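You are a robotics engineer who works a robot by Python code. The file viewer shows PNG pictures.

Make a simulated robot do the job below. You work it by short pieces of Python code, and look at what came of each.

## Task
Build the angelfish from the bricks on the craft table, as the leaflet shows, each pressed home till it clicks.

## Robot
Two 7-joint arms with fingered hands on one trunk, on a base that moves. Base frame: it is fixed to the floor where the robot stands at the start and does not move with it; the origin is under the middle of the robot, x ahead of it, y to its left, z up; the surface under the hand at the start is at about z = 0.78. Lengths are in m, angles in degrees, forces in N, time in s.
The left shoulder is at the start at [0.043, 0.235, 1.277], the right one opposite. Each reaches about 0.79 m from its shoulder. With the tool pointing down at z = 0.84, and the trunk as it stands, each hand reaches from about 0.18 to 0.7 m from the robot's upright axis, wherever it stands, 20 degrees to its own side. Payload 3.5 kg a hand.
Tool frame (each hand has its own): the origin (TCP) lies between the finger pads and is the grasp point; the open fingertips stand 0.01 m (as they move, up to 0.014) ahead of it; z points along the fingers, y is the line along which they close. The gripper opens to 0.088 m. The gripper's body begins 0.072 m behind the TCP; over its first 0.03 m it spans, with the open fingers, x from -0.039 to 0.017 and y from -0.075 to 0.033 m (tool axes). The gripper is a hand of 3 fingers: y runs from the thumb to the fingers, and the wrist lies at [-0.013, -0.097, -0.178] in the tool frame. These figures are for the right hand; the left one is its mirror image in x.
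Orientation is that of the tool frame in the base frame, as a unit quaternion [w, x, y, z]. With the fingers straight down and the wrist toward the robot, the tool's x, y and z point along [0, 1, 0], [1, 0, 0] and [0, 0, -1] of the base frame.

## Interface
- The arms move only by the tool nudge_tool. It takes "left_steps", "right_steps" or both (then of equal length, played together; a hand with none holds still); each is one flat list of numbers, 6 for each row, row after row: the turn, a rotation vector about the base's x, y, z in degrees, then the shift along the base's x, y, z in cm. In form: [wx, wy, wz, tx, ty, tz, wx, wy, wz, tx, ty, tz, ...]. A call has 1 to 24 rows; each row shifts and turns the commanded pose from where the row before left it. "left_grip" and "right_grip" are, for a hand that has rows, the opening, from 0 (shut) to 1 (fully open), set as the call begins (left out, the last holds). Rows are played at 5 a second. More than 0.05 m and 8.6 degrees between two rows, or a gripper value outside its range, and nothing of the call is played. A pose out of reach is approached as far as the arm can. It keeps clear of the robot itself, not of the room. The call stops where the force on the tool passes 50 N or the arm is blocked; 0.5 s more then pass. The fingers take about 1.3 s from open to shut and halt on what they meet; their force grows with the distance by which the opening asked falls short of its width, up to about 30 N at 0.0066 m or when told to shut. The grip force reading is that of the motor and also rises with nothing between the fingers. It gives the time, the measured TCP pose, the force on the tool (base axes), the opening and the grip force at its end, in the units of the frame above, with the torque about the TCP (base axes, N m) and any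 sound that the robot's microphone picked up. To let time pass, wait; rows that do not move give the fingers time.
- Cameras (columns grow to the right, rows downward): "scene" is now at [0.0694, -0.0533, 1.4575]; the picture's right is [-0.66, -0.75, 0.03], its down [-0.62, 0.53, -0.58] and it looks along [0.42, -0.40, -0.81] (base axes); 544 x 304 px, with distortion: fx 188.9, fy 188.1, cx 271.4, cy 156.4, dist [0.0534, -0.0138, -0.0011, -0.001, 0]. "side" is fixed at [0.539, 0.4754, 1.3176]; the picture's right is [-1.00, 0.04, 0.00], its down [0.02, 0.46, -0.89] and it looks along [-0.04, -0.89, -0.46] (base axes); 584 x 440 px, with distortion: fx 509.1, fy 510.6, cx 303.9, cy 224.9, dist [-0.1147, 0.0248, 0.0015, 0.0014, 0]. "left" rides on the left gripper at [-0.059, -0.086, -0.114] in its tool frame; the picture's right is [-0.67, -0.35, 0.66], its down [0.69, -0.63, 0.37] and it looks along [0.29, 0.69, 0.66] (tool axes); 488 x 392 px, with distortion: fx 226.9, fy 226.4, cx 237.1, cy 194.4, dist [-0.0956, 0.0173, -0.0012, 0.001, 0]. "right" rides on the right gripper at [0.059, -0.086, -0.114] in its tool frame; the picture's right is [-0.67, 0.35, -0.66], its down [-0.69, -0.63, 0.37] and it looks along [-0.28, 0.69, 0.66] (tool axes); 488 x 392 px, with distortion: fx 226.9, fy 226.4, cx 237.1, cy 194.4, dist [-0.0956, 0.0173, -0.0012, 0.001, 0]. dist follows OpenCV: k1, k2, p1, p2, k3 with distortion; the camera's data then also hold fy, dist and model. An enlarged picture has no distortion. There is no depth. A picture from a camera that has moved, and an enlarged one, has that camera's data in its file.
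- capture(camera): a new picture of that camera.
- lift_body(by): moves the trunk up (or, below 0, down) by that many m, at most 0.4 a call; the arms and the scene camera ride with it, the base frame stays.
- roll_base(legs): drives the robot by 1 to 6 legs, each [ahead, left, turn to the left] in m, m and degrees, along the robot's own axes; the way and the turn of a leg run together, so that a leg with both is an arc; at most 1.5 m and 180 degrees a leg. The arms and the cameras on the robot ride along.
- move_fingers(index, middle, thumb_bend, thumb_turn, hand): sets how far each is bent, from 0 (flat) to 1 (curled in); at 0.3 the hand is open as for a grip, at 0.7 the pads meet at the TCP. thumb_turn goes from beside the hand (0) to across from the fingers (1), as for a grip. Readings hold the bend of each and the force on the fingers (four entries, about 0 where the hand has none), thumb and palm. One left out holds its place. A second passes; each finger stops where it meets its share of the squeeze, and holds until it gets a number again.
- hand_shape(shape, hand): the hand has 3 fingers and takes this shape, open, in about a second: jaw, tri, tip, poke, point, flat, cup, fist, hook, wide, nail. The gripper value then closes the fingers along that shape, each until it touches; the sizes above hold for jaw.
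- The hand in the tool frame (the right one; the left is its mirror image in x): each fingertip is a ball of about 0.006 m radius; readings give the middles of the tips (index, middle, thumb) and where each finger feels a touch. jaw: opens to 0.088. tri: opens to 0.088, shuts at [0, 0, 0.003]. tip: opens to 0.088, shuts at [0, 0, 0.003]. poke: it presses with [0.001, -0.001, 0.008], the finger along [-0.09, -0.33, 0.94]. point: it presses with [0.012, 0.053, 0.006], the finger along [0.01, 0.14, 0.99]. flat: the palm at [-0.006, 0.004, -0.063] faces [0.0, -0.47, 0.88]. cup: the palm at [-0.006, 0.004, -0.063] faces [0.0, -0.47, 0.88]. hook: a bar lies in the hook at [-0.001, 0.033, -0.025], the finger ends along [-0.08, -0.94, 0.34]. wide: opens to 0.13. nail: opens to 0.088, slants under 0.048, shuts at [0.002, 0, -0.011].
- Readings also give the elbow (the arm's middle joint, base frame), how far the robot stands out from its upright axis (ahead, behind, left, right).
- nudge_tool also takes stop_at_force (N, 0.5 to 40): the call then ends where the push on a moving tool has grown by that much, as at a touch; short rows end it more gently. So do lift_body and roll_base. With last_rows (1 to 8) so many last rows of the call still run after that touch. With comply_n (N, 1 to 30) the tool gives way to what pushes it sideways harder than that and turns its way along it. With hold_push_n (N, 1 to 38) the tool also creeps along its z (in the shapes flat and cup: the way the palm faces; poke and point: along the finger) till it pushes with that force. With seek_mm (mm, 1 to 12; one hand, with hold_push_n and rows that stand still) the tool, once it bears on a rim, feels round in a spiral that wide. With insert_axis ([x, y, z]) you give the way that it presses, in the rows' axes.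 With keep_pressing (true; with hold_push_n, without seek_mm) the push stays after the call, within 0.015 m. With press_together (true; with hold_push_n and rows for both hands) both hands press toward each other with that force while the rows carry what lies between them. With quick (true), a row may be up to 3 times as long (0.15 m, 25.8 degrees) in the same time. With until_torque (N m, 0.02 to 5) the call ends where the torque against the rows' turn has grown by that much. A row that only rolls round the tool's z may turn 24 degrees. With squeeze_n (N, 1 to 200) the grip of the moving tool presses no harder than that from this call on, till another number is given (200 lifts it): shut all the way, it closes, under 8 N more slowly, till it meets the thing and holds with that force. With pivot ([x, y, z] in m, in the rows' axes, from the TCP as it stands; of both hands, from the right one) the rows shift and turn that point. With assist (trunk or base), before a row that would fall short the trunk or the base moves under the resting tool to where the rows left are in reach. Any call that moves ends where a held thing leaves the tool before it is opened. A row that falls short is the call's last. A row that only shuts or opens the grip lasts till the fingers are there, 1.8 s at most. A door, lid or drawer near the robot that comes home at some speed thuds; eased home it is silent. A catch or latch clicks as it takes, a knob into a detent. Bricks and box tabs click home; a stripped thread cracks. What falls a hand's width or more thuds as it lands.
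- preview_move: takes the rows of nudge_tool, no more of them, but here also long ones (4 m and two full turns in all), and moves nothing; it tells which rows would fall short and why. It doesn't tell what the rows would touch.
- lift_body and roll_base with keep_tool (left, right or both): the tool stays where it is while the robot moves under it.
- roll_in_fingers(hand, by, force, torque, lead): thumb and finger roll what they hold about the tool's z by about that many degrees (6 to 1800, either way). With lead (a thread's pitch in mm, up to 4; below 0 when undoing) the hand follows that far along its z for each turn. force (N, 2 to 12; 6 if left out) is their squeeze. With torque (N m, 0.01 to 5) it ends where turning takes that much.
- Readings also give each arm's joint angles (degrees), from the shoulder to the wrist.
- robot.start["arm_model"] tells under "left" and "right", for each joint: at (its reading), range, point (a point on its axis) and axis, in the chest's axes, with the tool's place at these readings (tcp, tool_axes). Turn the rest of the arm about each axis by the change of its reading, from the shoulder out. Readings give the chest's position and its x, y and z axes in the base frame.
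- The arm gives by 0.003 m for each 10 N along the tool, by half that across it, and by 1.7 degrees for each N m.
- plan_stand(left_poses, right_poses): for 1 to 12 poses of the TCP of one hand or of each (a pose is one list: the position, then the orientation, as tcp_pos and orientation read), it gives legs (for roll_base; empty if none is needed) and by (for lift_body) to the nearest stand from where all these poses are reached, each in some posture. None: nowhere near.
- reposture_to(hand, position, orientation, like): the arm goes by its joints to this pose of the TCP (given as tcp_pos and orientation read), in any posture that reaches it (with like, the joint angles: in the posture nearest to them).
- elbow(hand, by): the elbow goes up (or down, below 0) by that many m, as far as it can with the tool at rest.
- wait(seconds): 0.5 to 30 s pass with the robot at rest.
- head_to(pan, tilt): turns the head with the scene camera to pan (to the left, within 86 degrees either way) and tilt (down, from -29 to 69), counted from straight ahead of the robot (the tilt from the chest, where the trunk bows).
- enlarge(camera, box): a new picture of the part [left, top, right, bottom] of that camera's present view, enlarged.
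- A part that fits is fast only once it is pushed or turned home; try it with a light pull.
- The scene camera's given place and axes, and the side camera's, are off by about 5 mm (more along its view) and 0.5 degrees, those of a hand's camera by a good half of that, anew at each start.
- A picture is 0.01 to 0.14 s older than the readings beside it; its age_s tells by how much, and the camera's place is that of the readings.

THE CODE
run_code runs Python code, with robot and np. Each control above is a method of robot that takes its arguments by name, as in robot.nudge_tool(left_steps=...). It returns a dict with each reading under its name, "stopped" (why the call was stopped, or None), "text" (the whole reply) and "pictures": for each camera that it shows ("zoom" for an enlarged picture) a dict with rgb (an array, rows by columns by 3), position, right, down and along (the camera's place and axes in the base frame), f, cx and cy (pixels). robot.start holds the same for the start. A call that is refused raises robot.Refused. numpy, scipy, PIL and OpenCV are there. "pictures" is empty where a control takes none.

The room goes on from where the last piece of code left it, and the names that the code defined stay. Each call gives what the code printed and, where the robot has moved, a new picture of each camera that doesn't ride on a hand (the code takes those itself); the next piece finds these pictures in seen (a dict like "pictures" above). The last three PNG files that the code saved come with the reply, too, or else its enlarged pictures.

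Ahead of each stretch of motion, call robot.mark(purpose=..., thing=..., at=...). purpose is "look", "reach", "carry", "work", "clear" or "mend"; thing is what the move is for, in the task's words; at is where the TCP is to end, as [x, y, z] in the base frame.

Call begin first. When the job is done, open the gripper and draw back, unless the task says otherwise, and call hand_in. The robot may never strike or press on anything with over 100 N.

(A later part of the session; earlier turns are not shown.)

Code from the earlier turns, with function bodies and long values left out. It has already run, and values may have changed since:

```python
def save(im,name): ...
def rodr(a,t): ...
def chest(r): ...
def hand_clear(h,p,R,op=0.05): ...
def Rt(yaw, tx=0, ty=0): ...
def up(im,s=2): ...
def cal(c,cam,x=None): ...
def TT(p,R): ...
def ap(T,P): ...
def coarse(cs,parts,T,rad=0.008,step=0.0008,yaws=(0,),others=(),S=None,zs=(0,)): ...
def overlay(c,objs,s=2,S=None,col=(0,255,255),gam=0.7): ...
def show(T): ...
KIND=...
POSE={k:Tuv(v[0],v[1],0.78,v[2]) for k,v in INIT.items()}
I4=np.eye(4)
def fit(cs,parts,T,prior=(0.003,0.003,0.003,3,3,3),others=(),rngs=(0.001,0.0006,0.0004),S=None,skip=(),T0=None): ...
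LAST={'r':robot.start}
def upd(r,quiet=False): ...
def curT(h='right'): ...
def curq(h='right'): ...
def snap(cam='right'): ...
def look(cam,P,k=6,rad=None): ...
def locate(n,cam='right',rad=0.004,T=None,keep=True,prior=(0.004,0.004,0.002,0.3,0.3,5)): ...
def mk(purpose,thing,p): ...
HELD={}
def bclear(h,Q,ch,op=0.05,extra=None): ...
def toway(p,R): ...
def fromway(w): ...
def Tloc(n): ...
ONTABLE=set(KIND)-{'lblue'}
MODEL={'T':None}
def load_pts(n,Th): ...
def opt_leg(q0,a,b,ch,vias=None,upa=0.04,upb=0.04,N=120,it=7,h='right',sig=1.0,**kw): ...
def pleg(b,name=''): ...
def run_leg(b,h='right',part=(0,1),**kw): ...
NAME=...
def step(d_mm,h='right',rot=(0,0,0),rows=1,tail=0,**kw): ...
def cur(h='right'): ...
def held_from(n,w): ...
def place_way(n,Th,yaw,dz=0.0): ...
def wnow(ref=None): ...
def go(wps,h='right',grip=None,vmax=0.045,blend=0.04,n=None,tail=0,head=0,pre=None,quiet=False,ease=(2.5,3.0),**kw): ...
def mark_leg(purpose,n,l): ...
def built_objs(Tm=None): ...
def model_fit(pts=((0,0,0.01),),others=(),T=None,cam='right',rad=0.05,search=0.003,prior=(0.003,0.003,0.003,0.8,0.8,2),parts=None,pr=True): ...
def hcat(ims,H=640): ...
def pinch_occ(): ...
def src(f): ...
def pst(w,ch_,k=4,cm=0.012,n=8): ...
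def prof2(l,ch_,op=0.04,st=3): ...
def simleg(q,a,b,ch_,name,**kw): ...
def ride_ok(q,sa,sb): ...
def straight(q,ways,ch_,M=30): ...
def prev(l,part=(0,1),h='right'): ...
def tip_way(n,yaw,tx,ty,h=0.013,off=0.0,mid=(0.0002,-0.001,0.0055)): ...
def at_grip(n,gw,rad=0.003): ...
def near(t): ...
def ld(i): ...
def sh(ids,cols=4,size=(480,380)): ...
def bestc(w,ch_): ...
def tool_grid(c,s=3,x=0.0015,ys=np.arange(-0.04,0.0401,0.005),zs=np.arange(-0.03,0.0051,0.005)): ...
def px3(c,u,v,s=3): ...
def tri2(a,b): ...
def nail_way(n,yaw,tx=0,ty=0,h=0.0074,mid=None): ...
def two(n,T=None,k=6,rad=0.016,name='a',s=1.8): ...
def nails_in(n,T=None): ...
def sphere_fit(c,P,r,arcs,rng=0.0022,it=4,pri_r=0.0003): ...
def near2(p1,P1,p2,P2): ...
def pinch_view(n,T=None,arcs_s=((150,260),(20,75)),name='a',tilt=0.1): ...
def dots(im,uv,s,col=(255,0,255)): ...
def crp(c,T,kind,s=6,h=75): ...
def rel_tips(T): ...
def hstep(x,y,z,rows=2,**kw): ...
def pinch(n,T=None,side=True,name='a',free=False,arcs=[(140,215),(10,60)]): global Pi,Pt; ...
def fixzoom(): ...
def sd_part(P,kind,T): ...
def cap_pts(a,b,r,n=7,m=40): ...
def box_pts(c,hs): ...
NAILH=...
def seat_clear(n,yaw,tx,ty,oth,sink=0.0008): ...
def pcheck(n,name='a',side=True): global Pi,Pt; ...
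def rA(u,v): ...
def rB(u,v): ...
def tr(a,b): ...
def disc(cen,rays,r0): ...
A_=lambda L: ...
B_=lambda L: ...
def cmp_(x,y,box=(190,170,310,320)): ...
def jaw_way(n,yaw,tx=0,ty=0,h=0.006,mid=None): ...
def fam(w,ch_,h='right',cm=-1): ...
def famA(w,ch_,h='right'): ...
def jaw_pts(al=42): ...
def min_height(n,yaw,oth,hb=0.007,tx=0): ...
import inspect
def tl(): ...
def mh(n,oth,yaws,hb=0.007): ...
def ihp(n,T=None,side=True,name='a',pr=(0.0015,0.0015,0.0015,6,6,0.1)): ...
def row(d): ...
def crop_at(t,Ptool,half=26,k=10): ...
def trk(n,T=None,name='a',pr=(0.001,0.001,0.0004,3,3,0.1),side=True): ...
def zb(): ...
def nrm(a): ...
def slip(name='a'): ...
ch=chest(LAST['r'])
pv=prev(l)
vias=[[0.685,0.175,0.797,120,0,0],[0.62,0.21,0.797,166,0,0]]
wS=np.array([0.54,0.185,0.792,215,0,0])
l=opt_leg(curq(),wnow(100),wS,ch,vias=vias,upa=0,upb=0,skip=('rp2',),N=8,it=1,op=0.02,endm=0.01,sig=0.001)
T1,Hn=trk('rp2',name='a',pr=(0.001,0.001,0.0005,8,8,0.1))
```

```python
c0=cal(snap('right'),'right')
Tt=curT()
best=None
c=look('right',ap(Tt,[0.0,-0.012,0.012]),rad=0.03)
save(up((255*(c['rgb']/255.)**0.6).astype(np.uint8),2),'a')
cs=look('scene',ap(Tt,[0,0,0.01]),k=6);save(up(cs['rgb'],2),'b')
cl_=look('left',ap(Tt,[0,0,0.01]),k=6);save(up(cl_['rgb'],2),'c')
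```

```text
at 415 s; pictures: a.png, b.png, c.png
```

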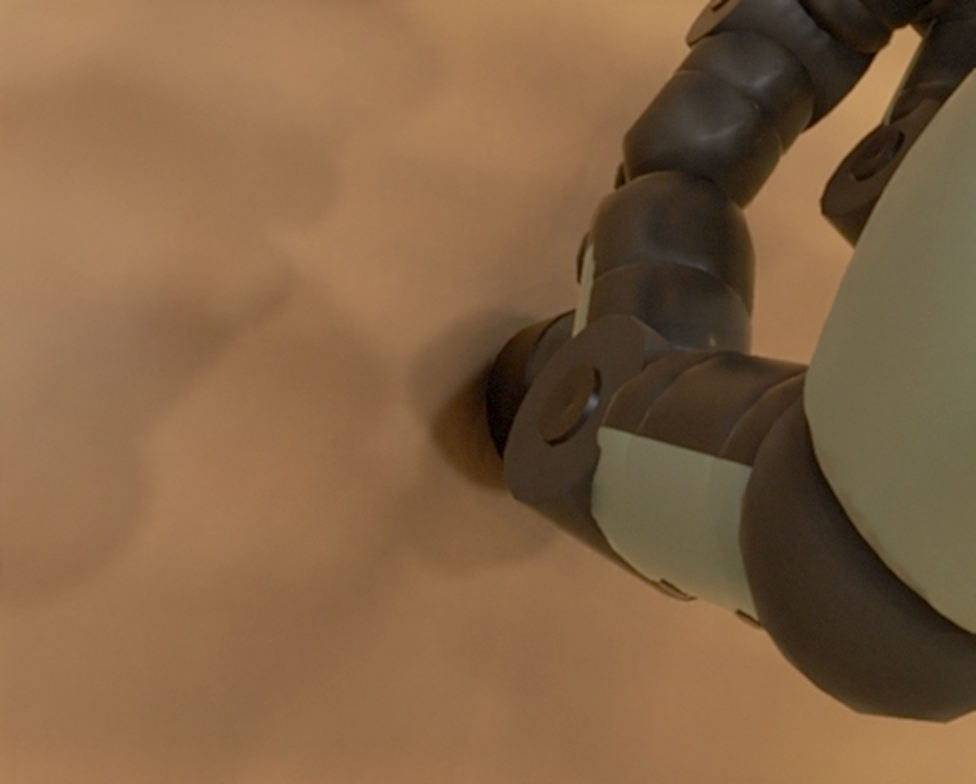

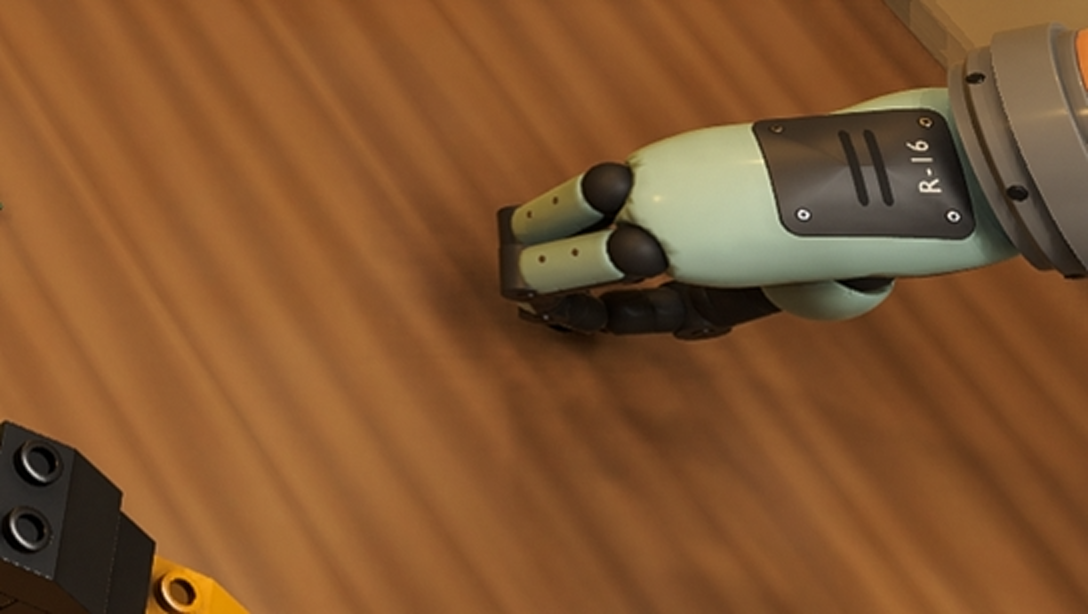

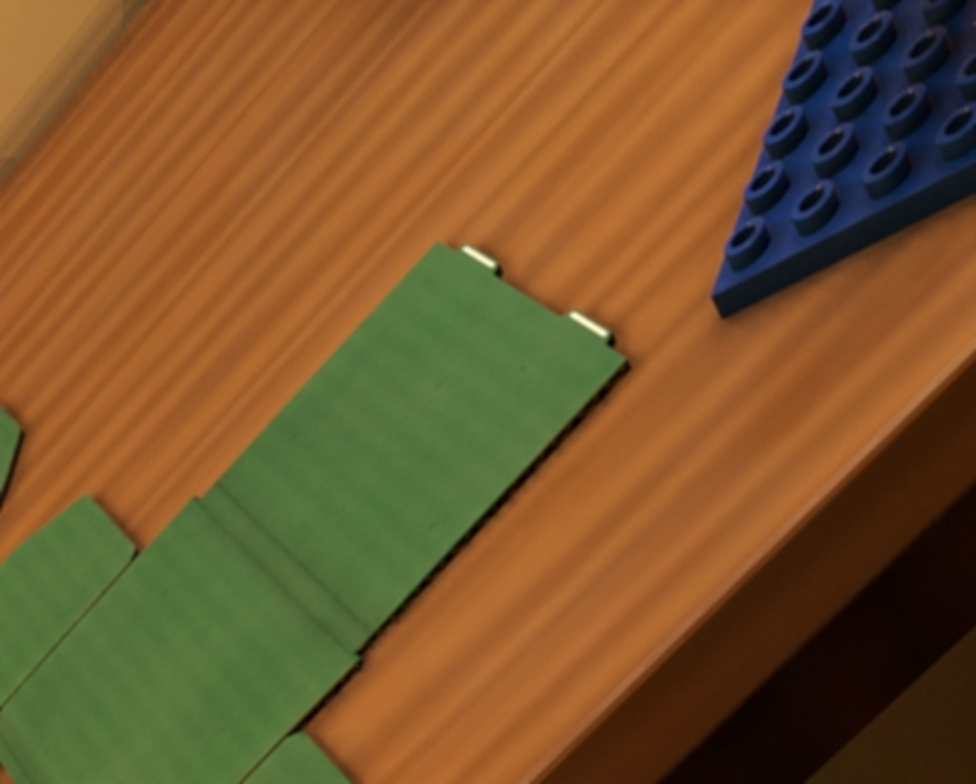

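```python
n='rp2';ONTABLE.add(n)
T0=TT(np.r_[ap(curT(),[-0.003,-0.008,0.0175])[:2],0.7799],np.eye(3))
c=look('right',ap(T0,[0,0,0.005]),rad=0.022);t=np.array(LAST['r']['right_fingertips'])
T1,s=coarse([c],[(KIND[n],I4)],T0,rad=0.006,step=0.0005);T1,info=fit([c],[(KIND[n],I4)],T1,prior=(0.002,0.002,0.0002,0.1,0.1,0.1));print(show(T1),info,(ap(np.linalg.inv(curT()),T1[:3,3])*1000).round(1))
c['S']=np.zeros((0,4));save(overlay(c,[(KIND[n],T1)],1.6),'a');POSE[n]=T1
ch=chest(LAST['r'])
for yaw in (180,200,215,226):
    gw=nail_way(n,yaw,0,0,0.0082+0.012)
    l=opt_leg(curq(),wnow(150),gw,ch,vias=None,upa=0.008,upb=0,skip=(n,),N=8,it=1,op=0.02,endm=0.01,sig=0.001);pleg(l,str(yaw))
```

```text
u 0.6484 v 0.1800 z 0.7799 yaw 11.40 tilt(0.00,0.00) {'n': 35, 'nvis': 65, 'med_mm': 0.107, 'sd': array([0.15, 0.21, 0.2 , 0.1 , 0.1 , 0.1 ])} [ -3.  -10.4  17.4]
180 cost 0.70 arm/hand/self/joint/err/viol/len [ 25  62 274  29   0   0  19] qend [  53   58 -118   37  -39   89   -3]
200 cost 0.78 arm/hand/self/joint/err/viol/len [ 25  48 264  25   0   0  29] qend [  56   54 -122   34  -49   94  -17]
215 cost 0.85 arm/hand/self/joint/err/viol/len [ 25  46 261  22   0   0  38] qend [  59   52 -125   37  -56   93  -24]
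226 cost 0.92 arm/hand/self/joint/err/viol/len [ 25  47 261  20   0   0  45] qend [  61   52 -127   41  -60   91  -28]
at 415 s; pictures: a.png
```

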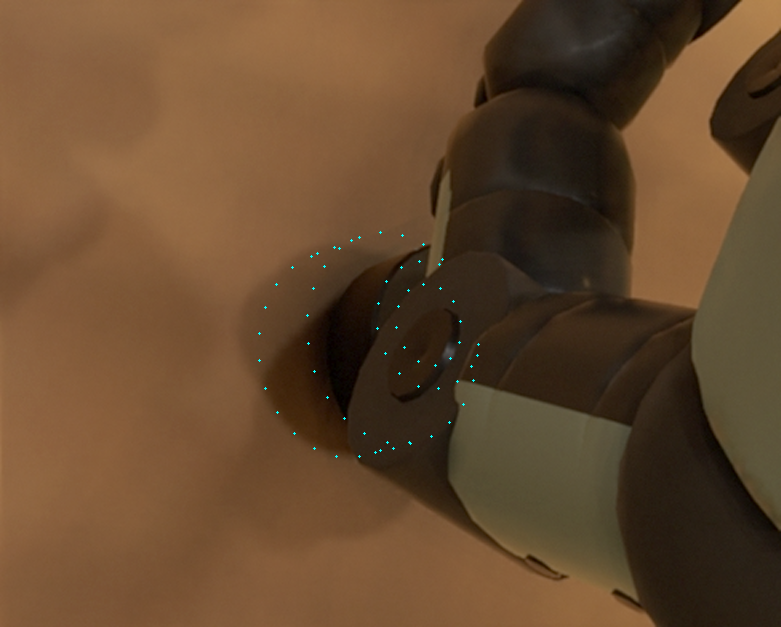

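```python
POSE[n]=TT(np.r_[ap(curT(),[-0.0068,-0.0078,0.0175])[:2],0.7799],np.eye(3))
gw=nail_way(n,218,0,0,0.0082+0.013,mid=(0.0019,-0.0022,-0.0034))
l=opt_leg(curq(),wnow(150),gw,ch,vias=None,upa=0.0,upb=0,skip=(n,),N=8,it=1,op=0.02,endm=0.01,sig=0.001);pleg(l)
mark_leg('mend',n,l);r=run_leg(l,grip=0.08,squeeze_n=8);tl()
T,c=locate(n,rad=0.005,prior=(0.003,0.003,0.0003,0.1,0.1,0.1));print('in tool',(ap(np.linalg.inv(curT()),T[:3,3])*1000).round(1))
save(hcat([overlay(c,[(KIND[n],T)],1.6),up((255*(c['rgb']/255.)**0.5).astype(np.uint8),1.6)],620),'a')
```

```text
cost 0.89 arm/hand/self/joint/err/viol/len [ 25  47 260  21   0   0  40] qend [  60   52 -126   38  -57   93  -25]
t 417.7 stopped None | uvz [0.6445 0.1839 0.7971] yaw -142.3 z-axis [-0.     0.003 -1.   ] read [0.6459 0.1835 0.7966] F [-0.8 -0.2  0.5] w 0.0056 gf 0.0
   q [59.3, 53.0, -123.8, 39.6, -58.3, 92.1, -23.8] elbow [0.557 0.123 1.18 ]
   >> stops so far: 1
   rows 12 err mm [-0.7 -0.9 -0.6] deg [ 0.19  0.01 -0.28]
t 417.7 tips [[2.5, 9.9, -10.5], [-7.2, -3.4, -39.9], [1.6, -10.8, -10.8]] ff [0.1, 0.0, 0.0] w 0.0056 gf 0.0 bend [0.73, 0.93, 0.5, 1.0] Fz 0.5
     touch [[0.0012, 0.0035, -0.0049], None, [0.0013, -0.0054, -0.0039]] | None
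rp2 right u 0.6488 v 0.1860 z 0.7799 yaw 11.40 tilt(0.00,-0.00) | d mm [0.7 1.3 0. ] {'n': 42, 'nvis': 48, 'med_mm': 0.11, 'sd': array([0.25, 0.1 , 0.3 , 0.1 , 0.1 , 0.1 ])}
in tool [ 1.  -4.7 17.2]
at 418 s; pictures: scene, side, a.png
```

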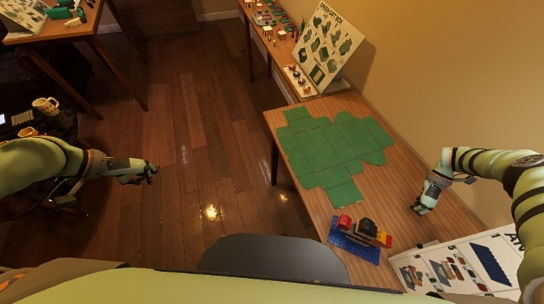

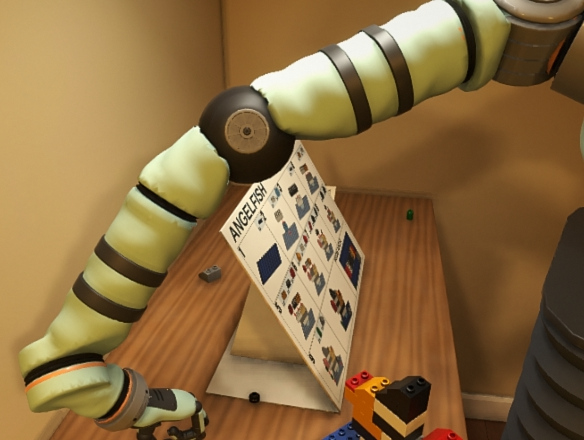

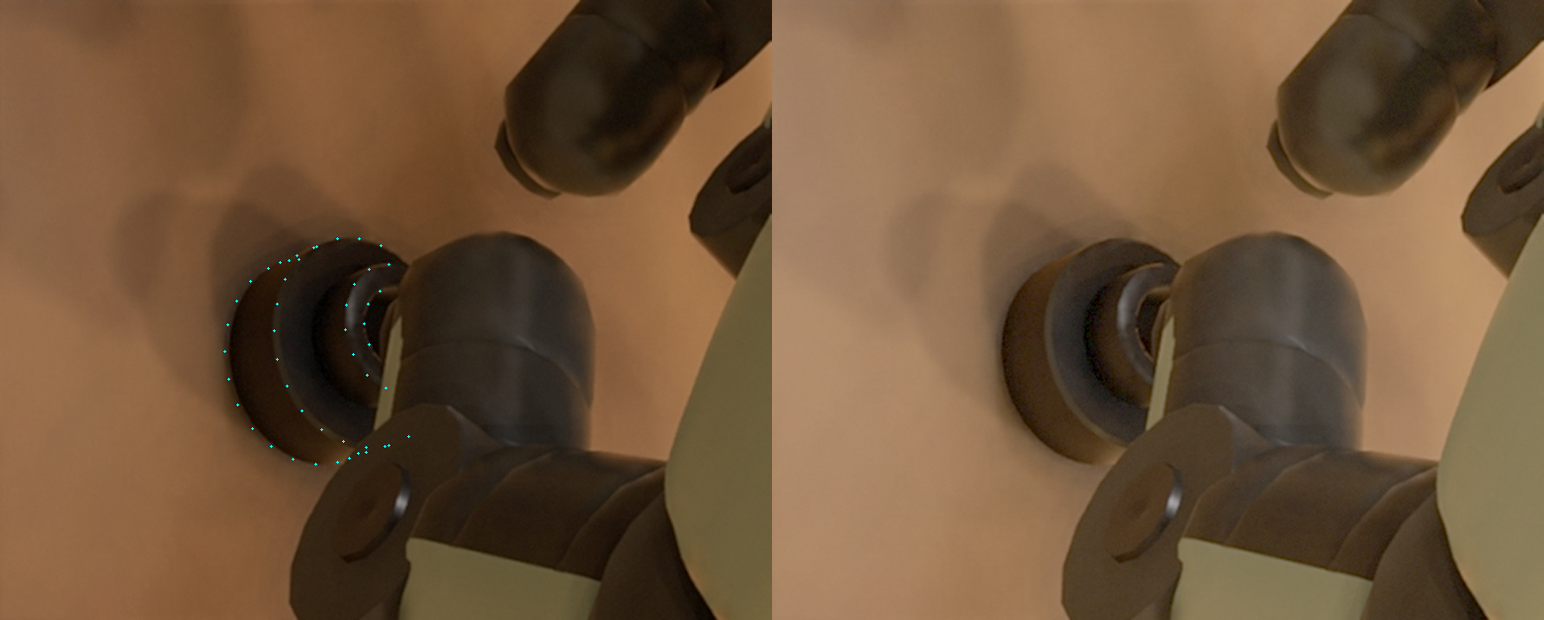

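```python
POSE[n]=T
R=Rt(220,0,0);p=T[:3,3]-R@np.array([0.0012,-0.0022,0.0036]);gw=toway(p,R);gw[3]=220
Hp=held_from(n,gw);ch=chest(LAST['r'])
pw=place_way(n,Hp,226,0.009)
l=opt_leg(curq(),gw,pw,ch,vias=[[0.58,0.185,0.84,221,0,0],[0.47,0.175,0.93,224,0,0]],upa=0.008,upb=0.008,skip=(n,),load=load_pts(n,Hp),N=90,it=5,op=0.02,endm=0.01,sig=0.25);pleg(l,'hop');prof2(l,ch,0.02,5);prev(l) if False else None
LH=l
mk('reach',NAME[n],p);p0=cur()[0]
r=go([(np.r_[p[:2],p0[2]-0.003],R),(p+[0,0,0.0008],R)],n=4,blend=0.002);tl()
T1,Hn=trk(n,T,name='a',pr=(0.002,0.002,0.0002,0.3,0.3,0.1),side=False)
```

```text
hop cost 0.90 arm/hand/self/joint/err/viol/len [ 59  46 109  15   2   7  32] qend [  87   72 -131  123  -79   57   42]
0 [  0.65   0.19   0.78 220.     0.     0.  ] [  56   48 -124   31  -59   96  -29] 59 46 250 23
5 [  0.63   0.19   0.8  219.08   0.04  -0.17] [  62   56 -124   47  -59   88  -20] 71 60 269 23
10 [  0.61   0.18   0.82 217.83   0.1   -0.49] [  67   62 -125   62  -59   81  -10] 85 85 281 22
15 [  0.58   0.18   0.85 218.03   0.08  -0.88] [  72   67 -126   76  -61   76   -2] 93 76 285 21
20 [  0.55   0.18   0.88 220.75  -0.06  -1.33] [  78   72 -128   89  -65   73    4] 103 66 257 19
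25 [  0.52   0.17   0.91 225.08  -0.28  -1.7 ] [  85   76 -130  100  -70   73    9] 116 69 228 17
30 [  0.49   0.16   0.93 228.85  -0.42  -1.74] [  90   78 -132  110  -74   72   16] 125 86 196 15
35 [  0.45   0.15   0.94 229.36  -0.33  -1.18] [  91   78 -132  118  -77   68   25] 137 89 160 15
40 [  0.42   0.14   0.93 227.76  -0.11  -0.38] [  90   75 -131  122  -78   62   35] 147 93 128 16
45 [  0.4    0.14   0.91 226.47   0.04   0.14] [  87   72 -131  123  -79   57   42] 147 94 109 16
t 419.0 stopped None | uvz [0.6468 0.1851 0.7847] yaw -140.0 z-axis [-0.002 -0.001 -1.   ] read [0.6478 0.1857 0.7835] F [ 0.1  0.1 -0.6] w 0.0056 gf 0.0
   q [56.7, 48.8, -124.0, 32.0, -59.1, 95.3, -28.6] elbow [0.543 0.132 1.159]
   >> stops so far: 1
   rows 4 err mm [ 0.5 -0.4  0.4] deg [-0.04  0.09  0.01]
t 419.0 tips [[2.5, 9.9, -10.5], [-7.2, -3.4, -39.9], [1.6, -10.8, -10.8]] ff [0.0, 0.0, 0.1] w 0.0056 gf 0.0 bend [0.73, 0.93, 0.5, 1.0] Fz -0.6
     touch [[0.0012, 0.0035, -0.0049], None, [0.0013, -0.0054, -0.0039]] | None
held [ 0.29 -1.79  4.83] axis [-0.001  0.002 -1.   ] 21 22 0.125 z 0.7799
at 419 s; pictures: scene, side, a.png
```

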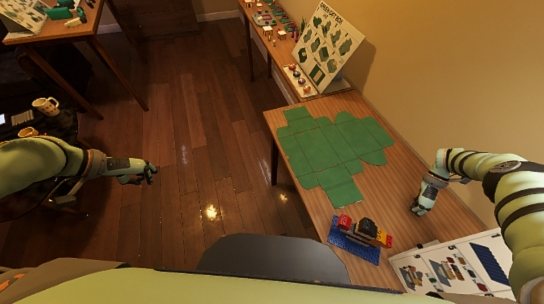

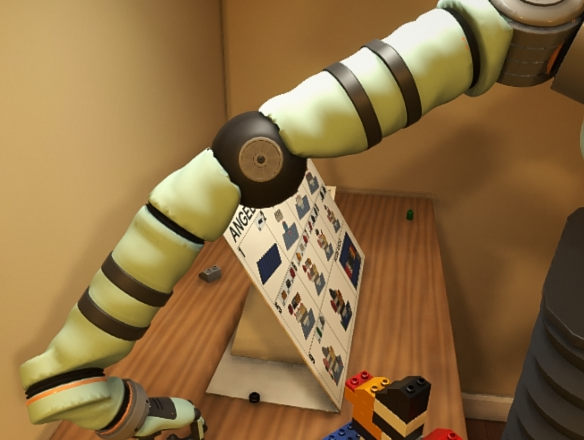

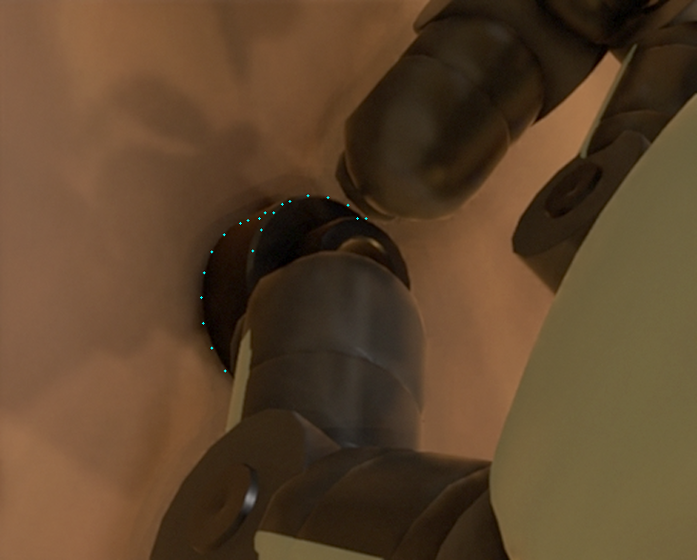

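```python
POSE[n]=T1
r=hstep(-0.7,0.3,-1.7,rows=1);tl()
T1,Hn=trk(n,T1,name='a',pr=(0.002,0.002,0.0002,0.3,0.3,0.1),side=False);POSE[n]=T1
print('old',show(MODEL['T']))
Tm,cs=model_fit([(0.02,0.0,0.06)],rad=0.09,search=0.006)
save(overlay(cs[0],[(k,Tm@np.linalg.inv(MODEL['T'])@t) for k,t in built_objs()],1.8),'b')
```

```text
t 419.4 stopped None | uvz [0.6461 0.1862 0.782 ] yaw -139.9 z-axis [-0.001 -0.001 -1.   ] read [0.6471 0.1845 0.7831] F [-0.1 -0.   0.2] w 0.0059 gf 0.0
   q [56.5, 48.6, -123.9, 31.8, -59.1, 95.2, -28.6] elbow [0.543 0.13  1.155]
   >> stops so far: 1
t 419.4 tips [[2.5, 9.9, -10.5], [-7.2, -3.4, -39.9], [1.6, -10.8, -10.8]] ff [0.3, 0.0, 0.1] w 0.0059 gf 0.0 bend [0.73, 0.93, 0.5, 1.0] Fz 0.2
     touch [[0.0051, 0.0061, -0.0038], None, None] | None
held [ 1.48 -2.61  2.11] axis [-0.     0.002 -1.   ] 21 23 0.099 z 0.7799
old u 0.3934 v 0.1651 z 0.7800 yaw -44.13 tilt(-0.13,0.07)
model right u 0.3956 v 0.1644 z 0.7790 yaw -43.95 tilt(-0.50,0.22) | d mm [ 2.2 -0.7 -1. ] {'n': 888, 'nvis': 906, 'med_mm': 0.342, 'sd': array([0.37, 0.52, 0.05, 0.16, 0.08, 0.25])}
at 419 s; pictures: scene, side, a.png, b.png
```

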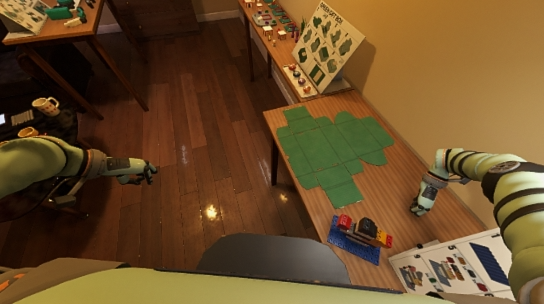

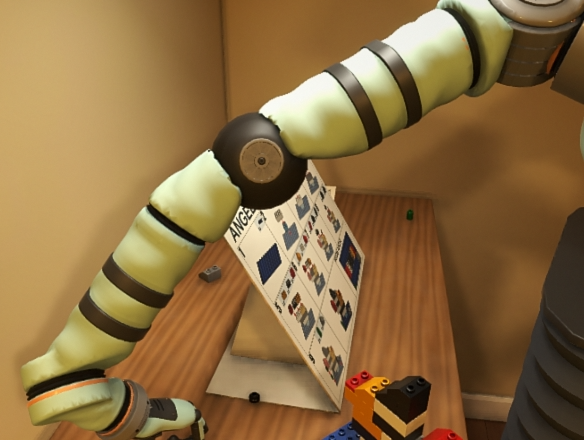

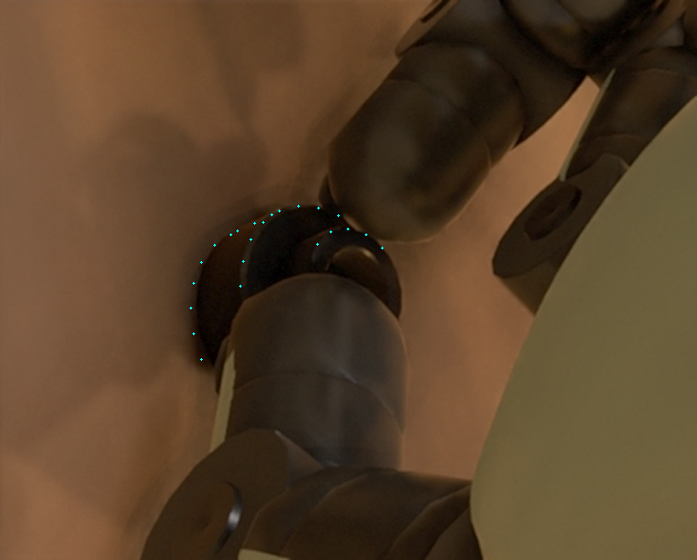

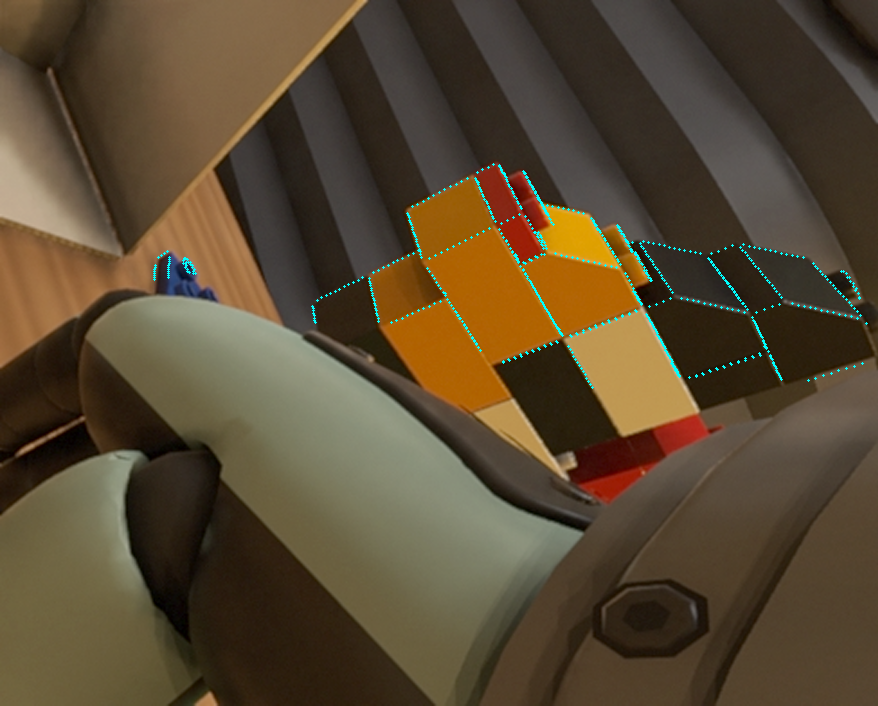

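```python
r=upd(robot.nudge_tool(right_steps=[0]*6,right_grip=0,squeeze_n=1));tl()
T1,Hn=trk(n,T1,name='a',pr=(0.002,0.002,0.0002,1,1,0.1),side=False);HELD[n]=Hn;Hs=Hn.copy();POSE[n]=T1
pw=place_way(n,HELD[n],224,0.009)
l=opt_leg(curq(),wnow(220),pw,ch,vias=[[0.58,0.185,0.835,221,0,0],[0.47,0.172,0.922,223,0,0]],upa=0.006,upb=0.006,skip=(n,),load=load_pts(n,HELD[n]),N=90,it=5,op=0.02,endm=0.01,sig=0.25);pleg(l,'hop');print(l['X'][::9].round(3))
```

```text
t 420.1 tips [[3.2, 8.9, -10.3], [-7.2, -3.4, -39.9], [2.0, -9.3, -11.0]] ff [3.0, 0.1, 2.0] w 0.0041 gf 0.9 bend [0.74, 0.93, 0.51, 1.0] Fz 2.4
     touch [[0.0018, 0.0044, -0.0067], None, [0.001, -0.0056, -0.007]] | None
held [ 1.14 -2.34  2.35] axis [-0.     0.001 -1.   ] 16 17 0.114 z 0.7799
hop cost 1.07 arm/hand/self/joint/err/viol/len [ 59  47 109  16   0   9  31] qend [  86   73 -130  123  -78   56   42]
[[  0.646   0.186   0.782 219.949  -0.018   0.022]
 [  0.644   0.186   0.786 220.008  -0.06   -0.115]
 [  0.636   0.187   0.796 220.42   -0.355  -1.069]
 [  0.616   0.187   0.816 221.478  -1.06   -3.008]
 [  0.581   0.186   0.85  223.243  -1.979  -3.658]
 [  0.535   0.178   0.894 225.421  -2.756  -1.401]
 [  0.485   0.168   0.926 226.678  -2.768   1.092]
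 [  0.443   0.155   0.932 226.109  -1.714   1.336]
 [  0.414   0.146   0.924 224.966  -0.529   0.538]
 [  0.404   0.142   0.918 224.472  -0.044   0.158]]
at 420 s; pictures: scene, side, a.png
```

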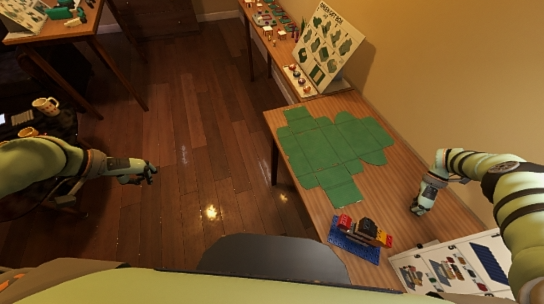

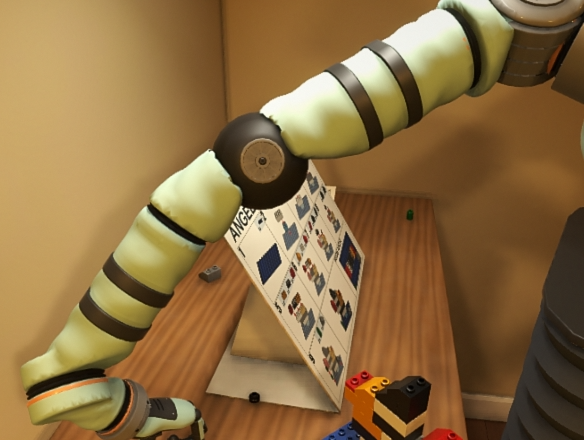

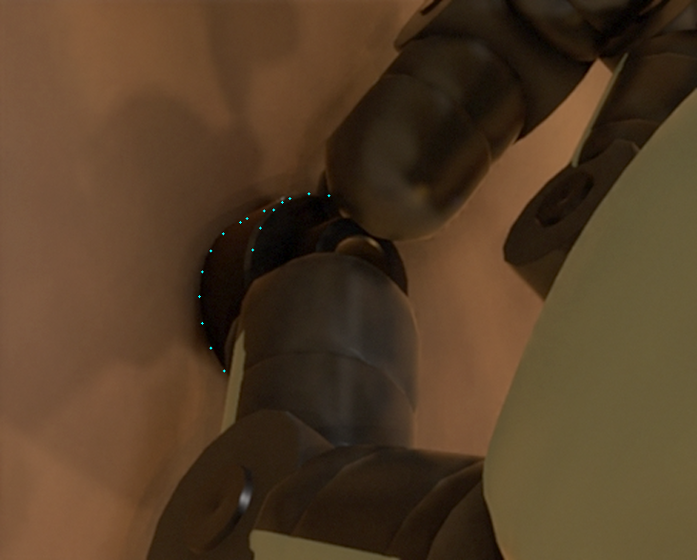

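```python
mark_leg('carry',n,l);ONTABLE.discard(n)
r=step([0,0,7],rows=2);tl()
T1,Hn=trk(n,name='a',pr=(0.001,0.001,0.0005,6,6,0.1),side=False);print('stud top',(ap(Hn,[0,0,0.0106])*1000).round(2),'start',(ap(Hs,[0,0,0.0106])*1000).round(2))
A=zb();save(up(nrm(A)[40:340,60:420].astype(np.uint8),2.5),'b')
```

```text
t 421.2 stopped None | uvz [0.6477 0.186  0.7903] yaw -139.9 z-axis [-0.     0.001 -1.   ] read [0.6474 0.185  0.7864] F [-0.2  0.5  1. ] w 0.0049 gf 0.5
   q [57.8, 50.1, -124.0, 34.8, -59.3, 94.2, -27.3] elbow [0.545 0.127 1.166]
   >> stops so far: 1
t 421.2 tips [[3.2, 8.9, -10.3], [-7.4, -2.6, -40.6], [2.0, -9.3, -11.0]] ff [1.1, 0.0, 1.2] w 0.0049 gf 0.5 bend [0.74, 0.94, 0.5, 1.0] Fz 1.0
     touch [[0.0015, 0.0047, -0.0057], None, [-0.0007, -0.0049, -0.0049]] | None
held [ 0.95 -3.11  2.37] axis [ 0.04   0.04  -0.998] 16 18 0.095 z 0.7879
stud top [ 1.37 -2.68 -8.22] start [ 1.13 -2.33 -8.25]
at 421 s; pictures: scene, side, a.png, b.png
```

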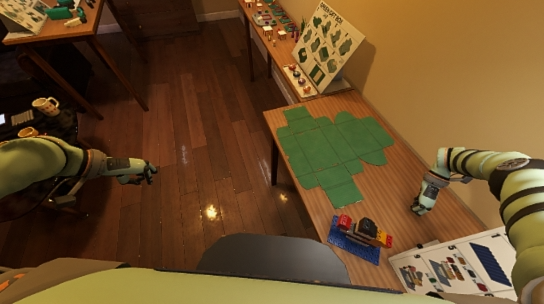

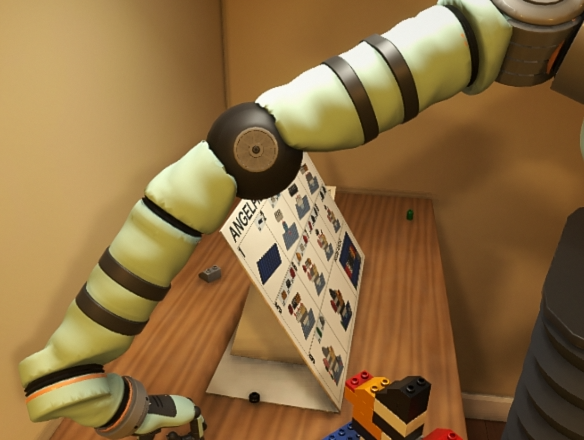

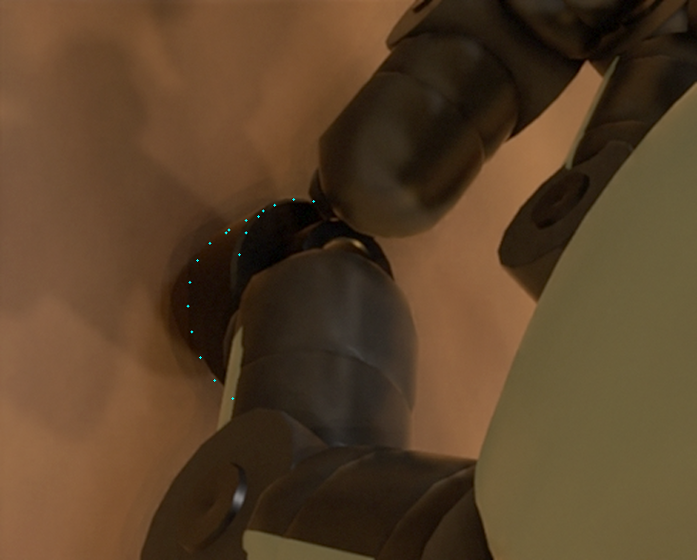

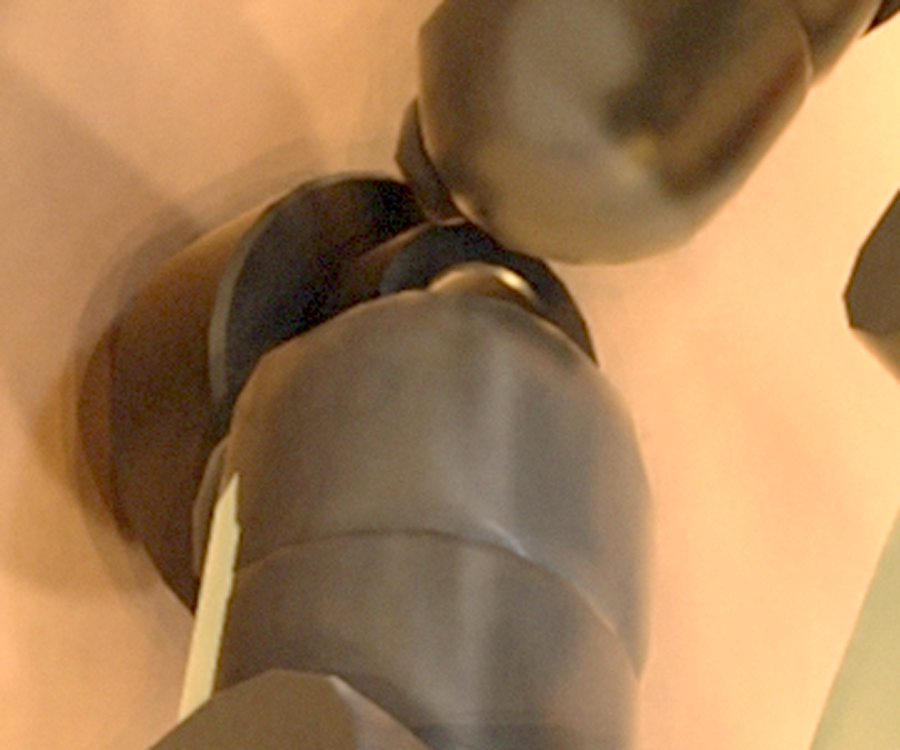

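```python
Hn2=Hn.copy();ray=Hn2[:3,3]-np.array([0.059,-0.086,-0.114]);ray/=ray[2];Hn2[:3,3]+=ray*0.0008;HELD[n]=Hn2;print((Hn2[:3,3]*1000).round(2))
Hl=Hn2.copy();Hl[:3,:3]=np.linalg.inv(curT())[:3,:3]
pw=place_way(n,Hl,224,0.009)
l=opt_leg(curq(),wnow(220),pw,ch,vias=[[0.58,0.185,0.84,221,0,0],[0.47,0.172,0.922,223,0,0]],upa=0.0,upb=0.006,skip=(n,),load=load_pts(n,HELD[n]),N=90,it=5,op=0.02,endm=0.01,sig=0.2);pleg(l,'hop')
mark_leg('carry',n,l);r=run_leg(l,vmax=0.04);tl()
T1,Hn=trk(n,name='a',pr=(0.001,0.001,0.0003,6,6,0.1),side=True)
z=Tloc(n)[2,3];Tm,cs=model_fit([(Tloc(n)[0,3]+0.012,0.002,z-0.006),(0.03,0.02,0.04)],others=[(KIND[n],T1)],rad=0.04,search=0.004);MODEL['T']=Tm
e=ap(np.linalg.inv(Tm@Tloc(n)),T1[:3,3]);print('off seat',(e*1000).round(2),'tilt',np.degrees((Tm[:3,:3].T@T1[:3,2])[:2]).round(1))
save(overlay(cs[0],built_objs()+[(KIND[n],T1)],1.8),'b')
```

```text
[ 0.56 -2.54  3.17]
hop cost 1.18 arm/hand/self/joint/err/viol/len [ 57  45 109  16   0  12  30] qend [  87   73 -131  123  -77   56   43]
t 423.8 stopped stopped in row 10 (right hand): the held thing left the tool; the commanded pose is now the measured one | uvz [0.4024 0.142  0.918 ] yaw -136.3 z-axis [ 0.004 -0.004 -1.   ] read [0.4037 0.1428 0.9173] F [ 0.4  0.6 -0.4] w 0.0 gf 0.8
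   q [82.3, 75.4, -124.0, 123.8, -81.7, 60.7, 43.9] elbow [0.584 0.075 1.316]
   >> stops so far: 1 | stopped in row 10 (right hand): the held thing left the tool; the commanded pose is now the measured one
   rows 10 err mm [-0.1  0.6  4.2] deg [-0.22 -0.12  0.19]
t 423.8 tips [[2.8, 4.4, -9.6], [-7.1, -4.1, -40.2], [1.2, -5.4, -11.5]] ff [0.1, 0.0, 0.0] w 0.0 gf 0.8 bend [0.75, 0.93, 0.56, 1.0] Fz -0.4
     touch [[0.0015, 0.0047, -0.0057], None, [-0.0007, -0.0049, -0.0049]] | stopped in row 10 (right hand): the held thing left the tool; the commanded pose is now the measured one
held [-1.2  -2.86  3.09] axis [ 0.043  0.022 -0.999] 5 17 0.165 z 0.9149
model right u 0.3927 v 0.1635 z 0.7789 yaw -44.08 tilt(-0.05,0.15) | d mm [-0.7 -1.6 -1.2] {'n': 3020, 'nvis': 3161, 'med_mm': 0.167, 'sd': array([0.03, 0.03, 0.1 , 0.02, 0.02, 0.03])}
off seat [-2.81  2.05 14.42] tilt [ 2.2 -1.4]
at 424 s; pictures: scene, side, a.png, b.png
```

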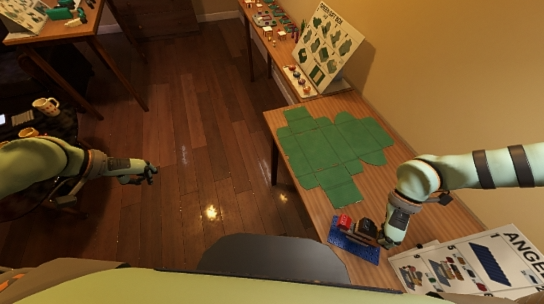

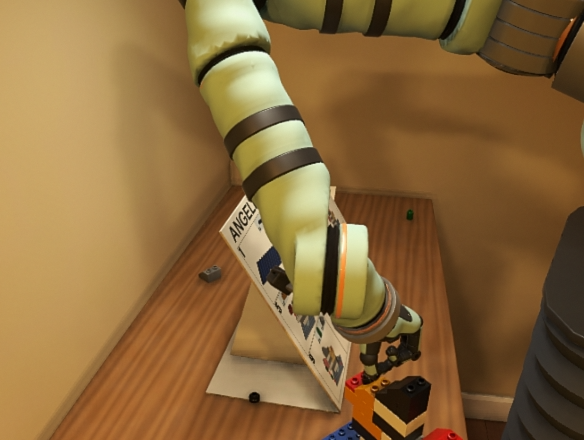

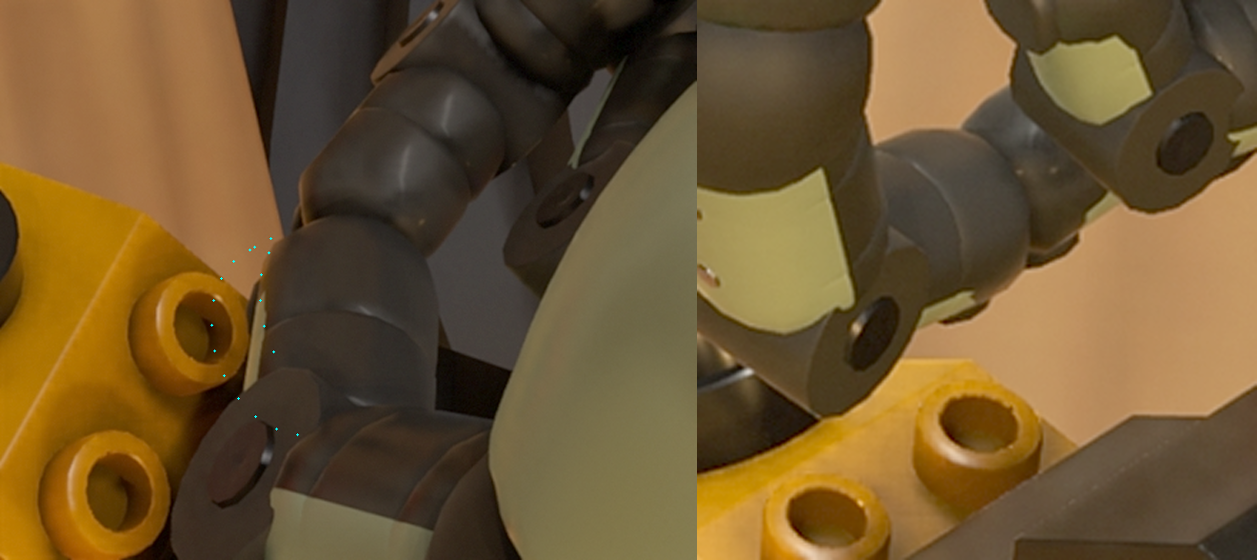

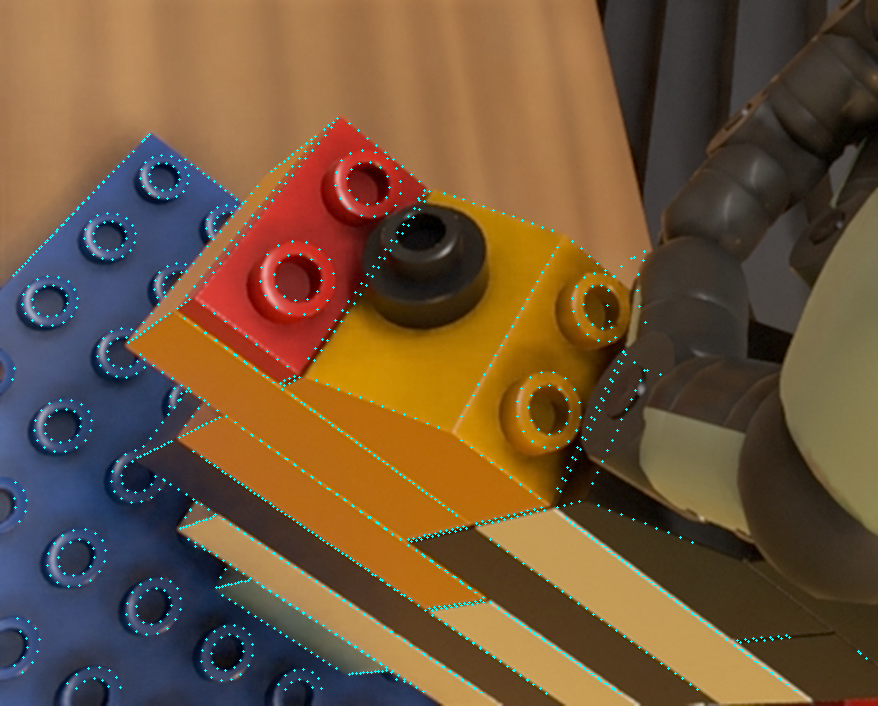

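```python
Tm=MODEL['T'];Ts=Tm@Tloc('rp2');print(Tloc('rp2')[:3,3],Tloc('orS')[:3,3],Tloc('redP')[:3,3])
ang=np.arctan2(12.2,16);Ry=rodr([0,1,0],ang)
loc=np.array([Tloc('rp2')[0,3]+0.008+0.0085*np.cos(ang),-0.002,Tloc('rp2')[2,3]-0.0085*np.sin(ang)])
T0=Tm@TT(loc,Ry)
c=look('right',ap(T0,[0,0,0.005]),rad=0.018)
T1,s=coarse([c],[(KIND[n],I4)],T0,rad=0.004,step=0.0005,others=built_objs())
T1,info=fit([c],[(KIND[n],I4)],T1,prior=(0.002,0.002,0.002,8,8,0.1),others=built_objs(),rngs=(0.0012,0.0008,0.0005,0.0003));print(info)
M=np.linalg.inv(Tm)@T1;print('in model',(M[:3,3]*1000).round(2),M[:3,2].round(3),'tilt',np.degrees(np.arccos(M[2,2])).round(1))
nrm_=Ry[:,2];p_top=np.array([Tloc('rp2')[0,3]+0.008,0,Tloc('rp2')[2,3]]);print('height over slope mm',((M[:3,3]-p_top)@nrm_*1000).round(2))
c2=look('scene',ap(T1,[0,0,0.005]),k=6)
save(hcat([overlay(c,[(KIND[n],T1)]+built_objs(),1.8),up(c2['rgb'],2)],700),'a')
```

```text
[ 0.024  -0.008   0.1216] [0.032  0.     0.1024] [0.056  0.     0.1024]
{'n': 72, 'nvis': 72, 'med_mm': 0.074, 'sd': array([0.45, 0.62, 0.92, 1.1 , 1.09, 0.1 ])}
in model [ 42.25  -1.84 114.07] [0.611 0.008 0.791] tilt 37.7
height over slope mm 0.23
at 424 s; pictures: none, as the robot has not moved
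```

```python
ray=M[:3,3]-ap(np.linalg.inv(Tm),c['position']);k=-((M[:3,3]-p_top)@nrm_)/(ray@nrm_);Ms=TT(M[:3,3]+k*ray,Ry);print((Ms[:3,3]*1000).round(2))
POSE[n]=Tm@Ms;ONTABLE.add(n)
save(hcat([overlay(c,[(KIND[n],POSE[n])]+built_objs(),1.8),up(c2['rgb'],2)],700),'b')
def nail_clear(p,R,parts):
    return [round(float(min(sd_part(P@R.T+p,KIND[m],MODEL['T']@Tloc(m)).min() for m in parts))*1000,1) for k,P in NAILH.items()]
for yaw in (226,46):
  for ty in (-37,-30,-25,-15,15,25,30,37):
    R=Rt(yaw,0,ty);lean=-(Tm[:3,:3].T@R[:,2])
    if lean[0]<0: continue
    p=ap(POSE[n],[0,0,0.0074])-R@np.array([0.0017,-0.0024,-0.0042])
    b=toway(p,R);b[3]=yaw
    print(yaw,ty,lean.round(2),nail_clear(p,R,['orS','redP','blkSA','blkSB']),'hand',(hand_clear('right',p,R,0.02).min()*1000).round(0),end=' ')
    if yaw==226:
        l=opt_leg(curq(),wnow(226),b,ch,vias=None,upa=0.004,upb=0,skip=(n,),N=8,it=1,op=0.02,endm=0.01,sig=0.001);pleg(l)
    else: print()
```

```text
[ 42.18  -1.97 113.83]
226 -37 [ 0.6 -0.   0.8] [3.9, 3.9, 23.2] hand 17.0  cost 1.93 arm/hand/self/joint/err/viol/len [ 13  17 108  20   0   3  26] qend [  62   89 -116  113  -51   57  -23]
226 -30 [ 0.5  -0.    0.86] [4.1, 4.1, 21.6] hand 20.0  cost 0.85 arm/hand/self/joint/err/viol/len [ 34  20 108  18   0   4  18] qend [  65   88 -118  115  -58   55  -10]
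226 -25 [ 0.42 -0.    0.91] [4.4, 4.4, 20.3] hand 24.0  cost 0.54 arm/hand/self/joint/err/viol/len [ 48  24 108  19   0   4  16] qend [  68   87 -119  117  -63   55   -1]
226 -15 [ 0.26 -0.    0.97] [4.9, 5.0, 17.4] hand 38.0  cost 0.44 arm/hand/self/joint/err/viol/len [ 78  38 108  19   0   5   9] qend [  73   83 -122  119  -73   55   17]
46 15 [ 0.26 -0.    0.97] [5.2, 5.3, 20.0] hand 72.0 
46 25 [ 0.42 -0.    0.91] [5.9, 6.0, 17.5] hand 67.0 
46 30 [ 0.5  -0.    0.86] [6.2, 6.1, 16.1] hand 61.0 
46 37 [ 0.6 -0.   0.8] [6.4, 6.0, 14.3] hand 54.0
at 424 s; pictures: none, as the robot has not moved
```

```python
R=Rt(226,0,-33);pg=ap(POSE[n],[0,0,0.0074])-R@np.array([0.0011,-0.0023,-0.0046]);ph=pg-R[:,2]*0.008
b=toway(ph,R);b[3]=226;w0=wnow(226);mid=(w0+b)/2;mid[2]+=0.005
l=opt_leg(curq(),w0,b,ch,vias=[list(mid)],upa=0,upb=0,skip=(n,),N=8,it=1,op=0.02,endm=0.01,sig=0.001);pleg(l)
print([min(nail_clear(*fromway(x),['orS','redP','blkSA','blkSB'])) for x in l['X'][::12]],[round(min(sd_part(P@fromway(x)[1].T+fromway(x)[0],KIND[n],POSE[n]).min() for P in NAILH.values())*1000,1) for x in l['X'][::12]])
mark_leg('mend',n,l);r=run_leg(l,grip=0.08,squeeze_n=8,vmax=0.012);tl()
def slope_fit(name='a'):
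    global Tm
    T=POSE[n];z=Tloc(n)[2,3]
    Tm,cs=model_fit([(0.04,0.008,z-0.012),(0.03,0.025,0.05)],others=[(KIND[n],T)],rad=0.04,search=0.003);MODEL['T']=Tm
    T=Tm@Ms;T1,Hn=trk(n,T,name=name,pr=(0.0006,0.0006,0.0003,1,1,0.1),side=True)
    print('stored place in tool',(ap(np.linalg.inv(curT())@T,[0,0,0.0074])*1000).round(2),'fit',(ap(Hn,[0,0,0.0074])*1000).round(2));POSE[n]=T;return T,T1
T,T1=slope_fit()
```

```text
cost 1.47 arm/hand/self/joint/err/viol/len [ 22  15 108  20   0   3  21] qend [  64   90 -117  115  -55   57  -16]
[14.8, 15.5, 14.4, 13.6, 13.2, 13.8, 14.7, 11.3] [np.float64(22.3), np.float64(19.4), np.float64(16.4), np.float64(13.5), np.float64(9.9), np.float64(6.8), np.float64(5.1), np.float64(4.1)]
t 428.1 stopped None | uvz [0.4233 0.129  0.9021] yaw -134.1 z-axis [-0.393  0.378 -0.838] read [0.4242 0.1279 0.9003] F [ 1.  -0.4 -0.1] w 0.0073 gf 0.1
   q [63.4, 89.4, -115.6, 114.8, -55.8, 57.4, -15.1] elbow [ 0.593 -0.013  1.296]
   >> stops so far: 1
   rows 20 err mm [-0.6  1.4 -0. ] deg [-0.09  0.12 -0.14]
t 428.1 tips [[2.6, 9.7, -11.5], [-6.9, -2.6, -40.1], [1.8, -9.6, -11.5]] ff [0.1, 0.0, 0.0] w 0.0073 gf 0.1 bend [0.74, 0.93, 0.5, 1.0] Fz -0.1
     touch [[0.0015, 0.0047, -0.0057], None, [-0.0007, -0.0049, -0.0049]] | None
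model right u 0.3926 v 0.1646 z 0.7799 yaw -44.11 tilt(-0.18,0.03) | d mm [-0.1  1.1  1.1] {'n': 3346, 'nvis': 3472, 'med_mm': 0.16, 'sd': array([0.06, 0.03, 0.07, 0.02, 0.02, 0.02])}
held [ 0.75 -2.28  9.66] axis [ 0.068  0.003 -0.998] 25 27 0.069 z 0.8936
stored place in tool [ 0.91 -2.08  2.23] fit [ 1.25 -2.26  2.27]
at 428 s; pictures: scene, side, a.png
```

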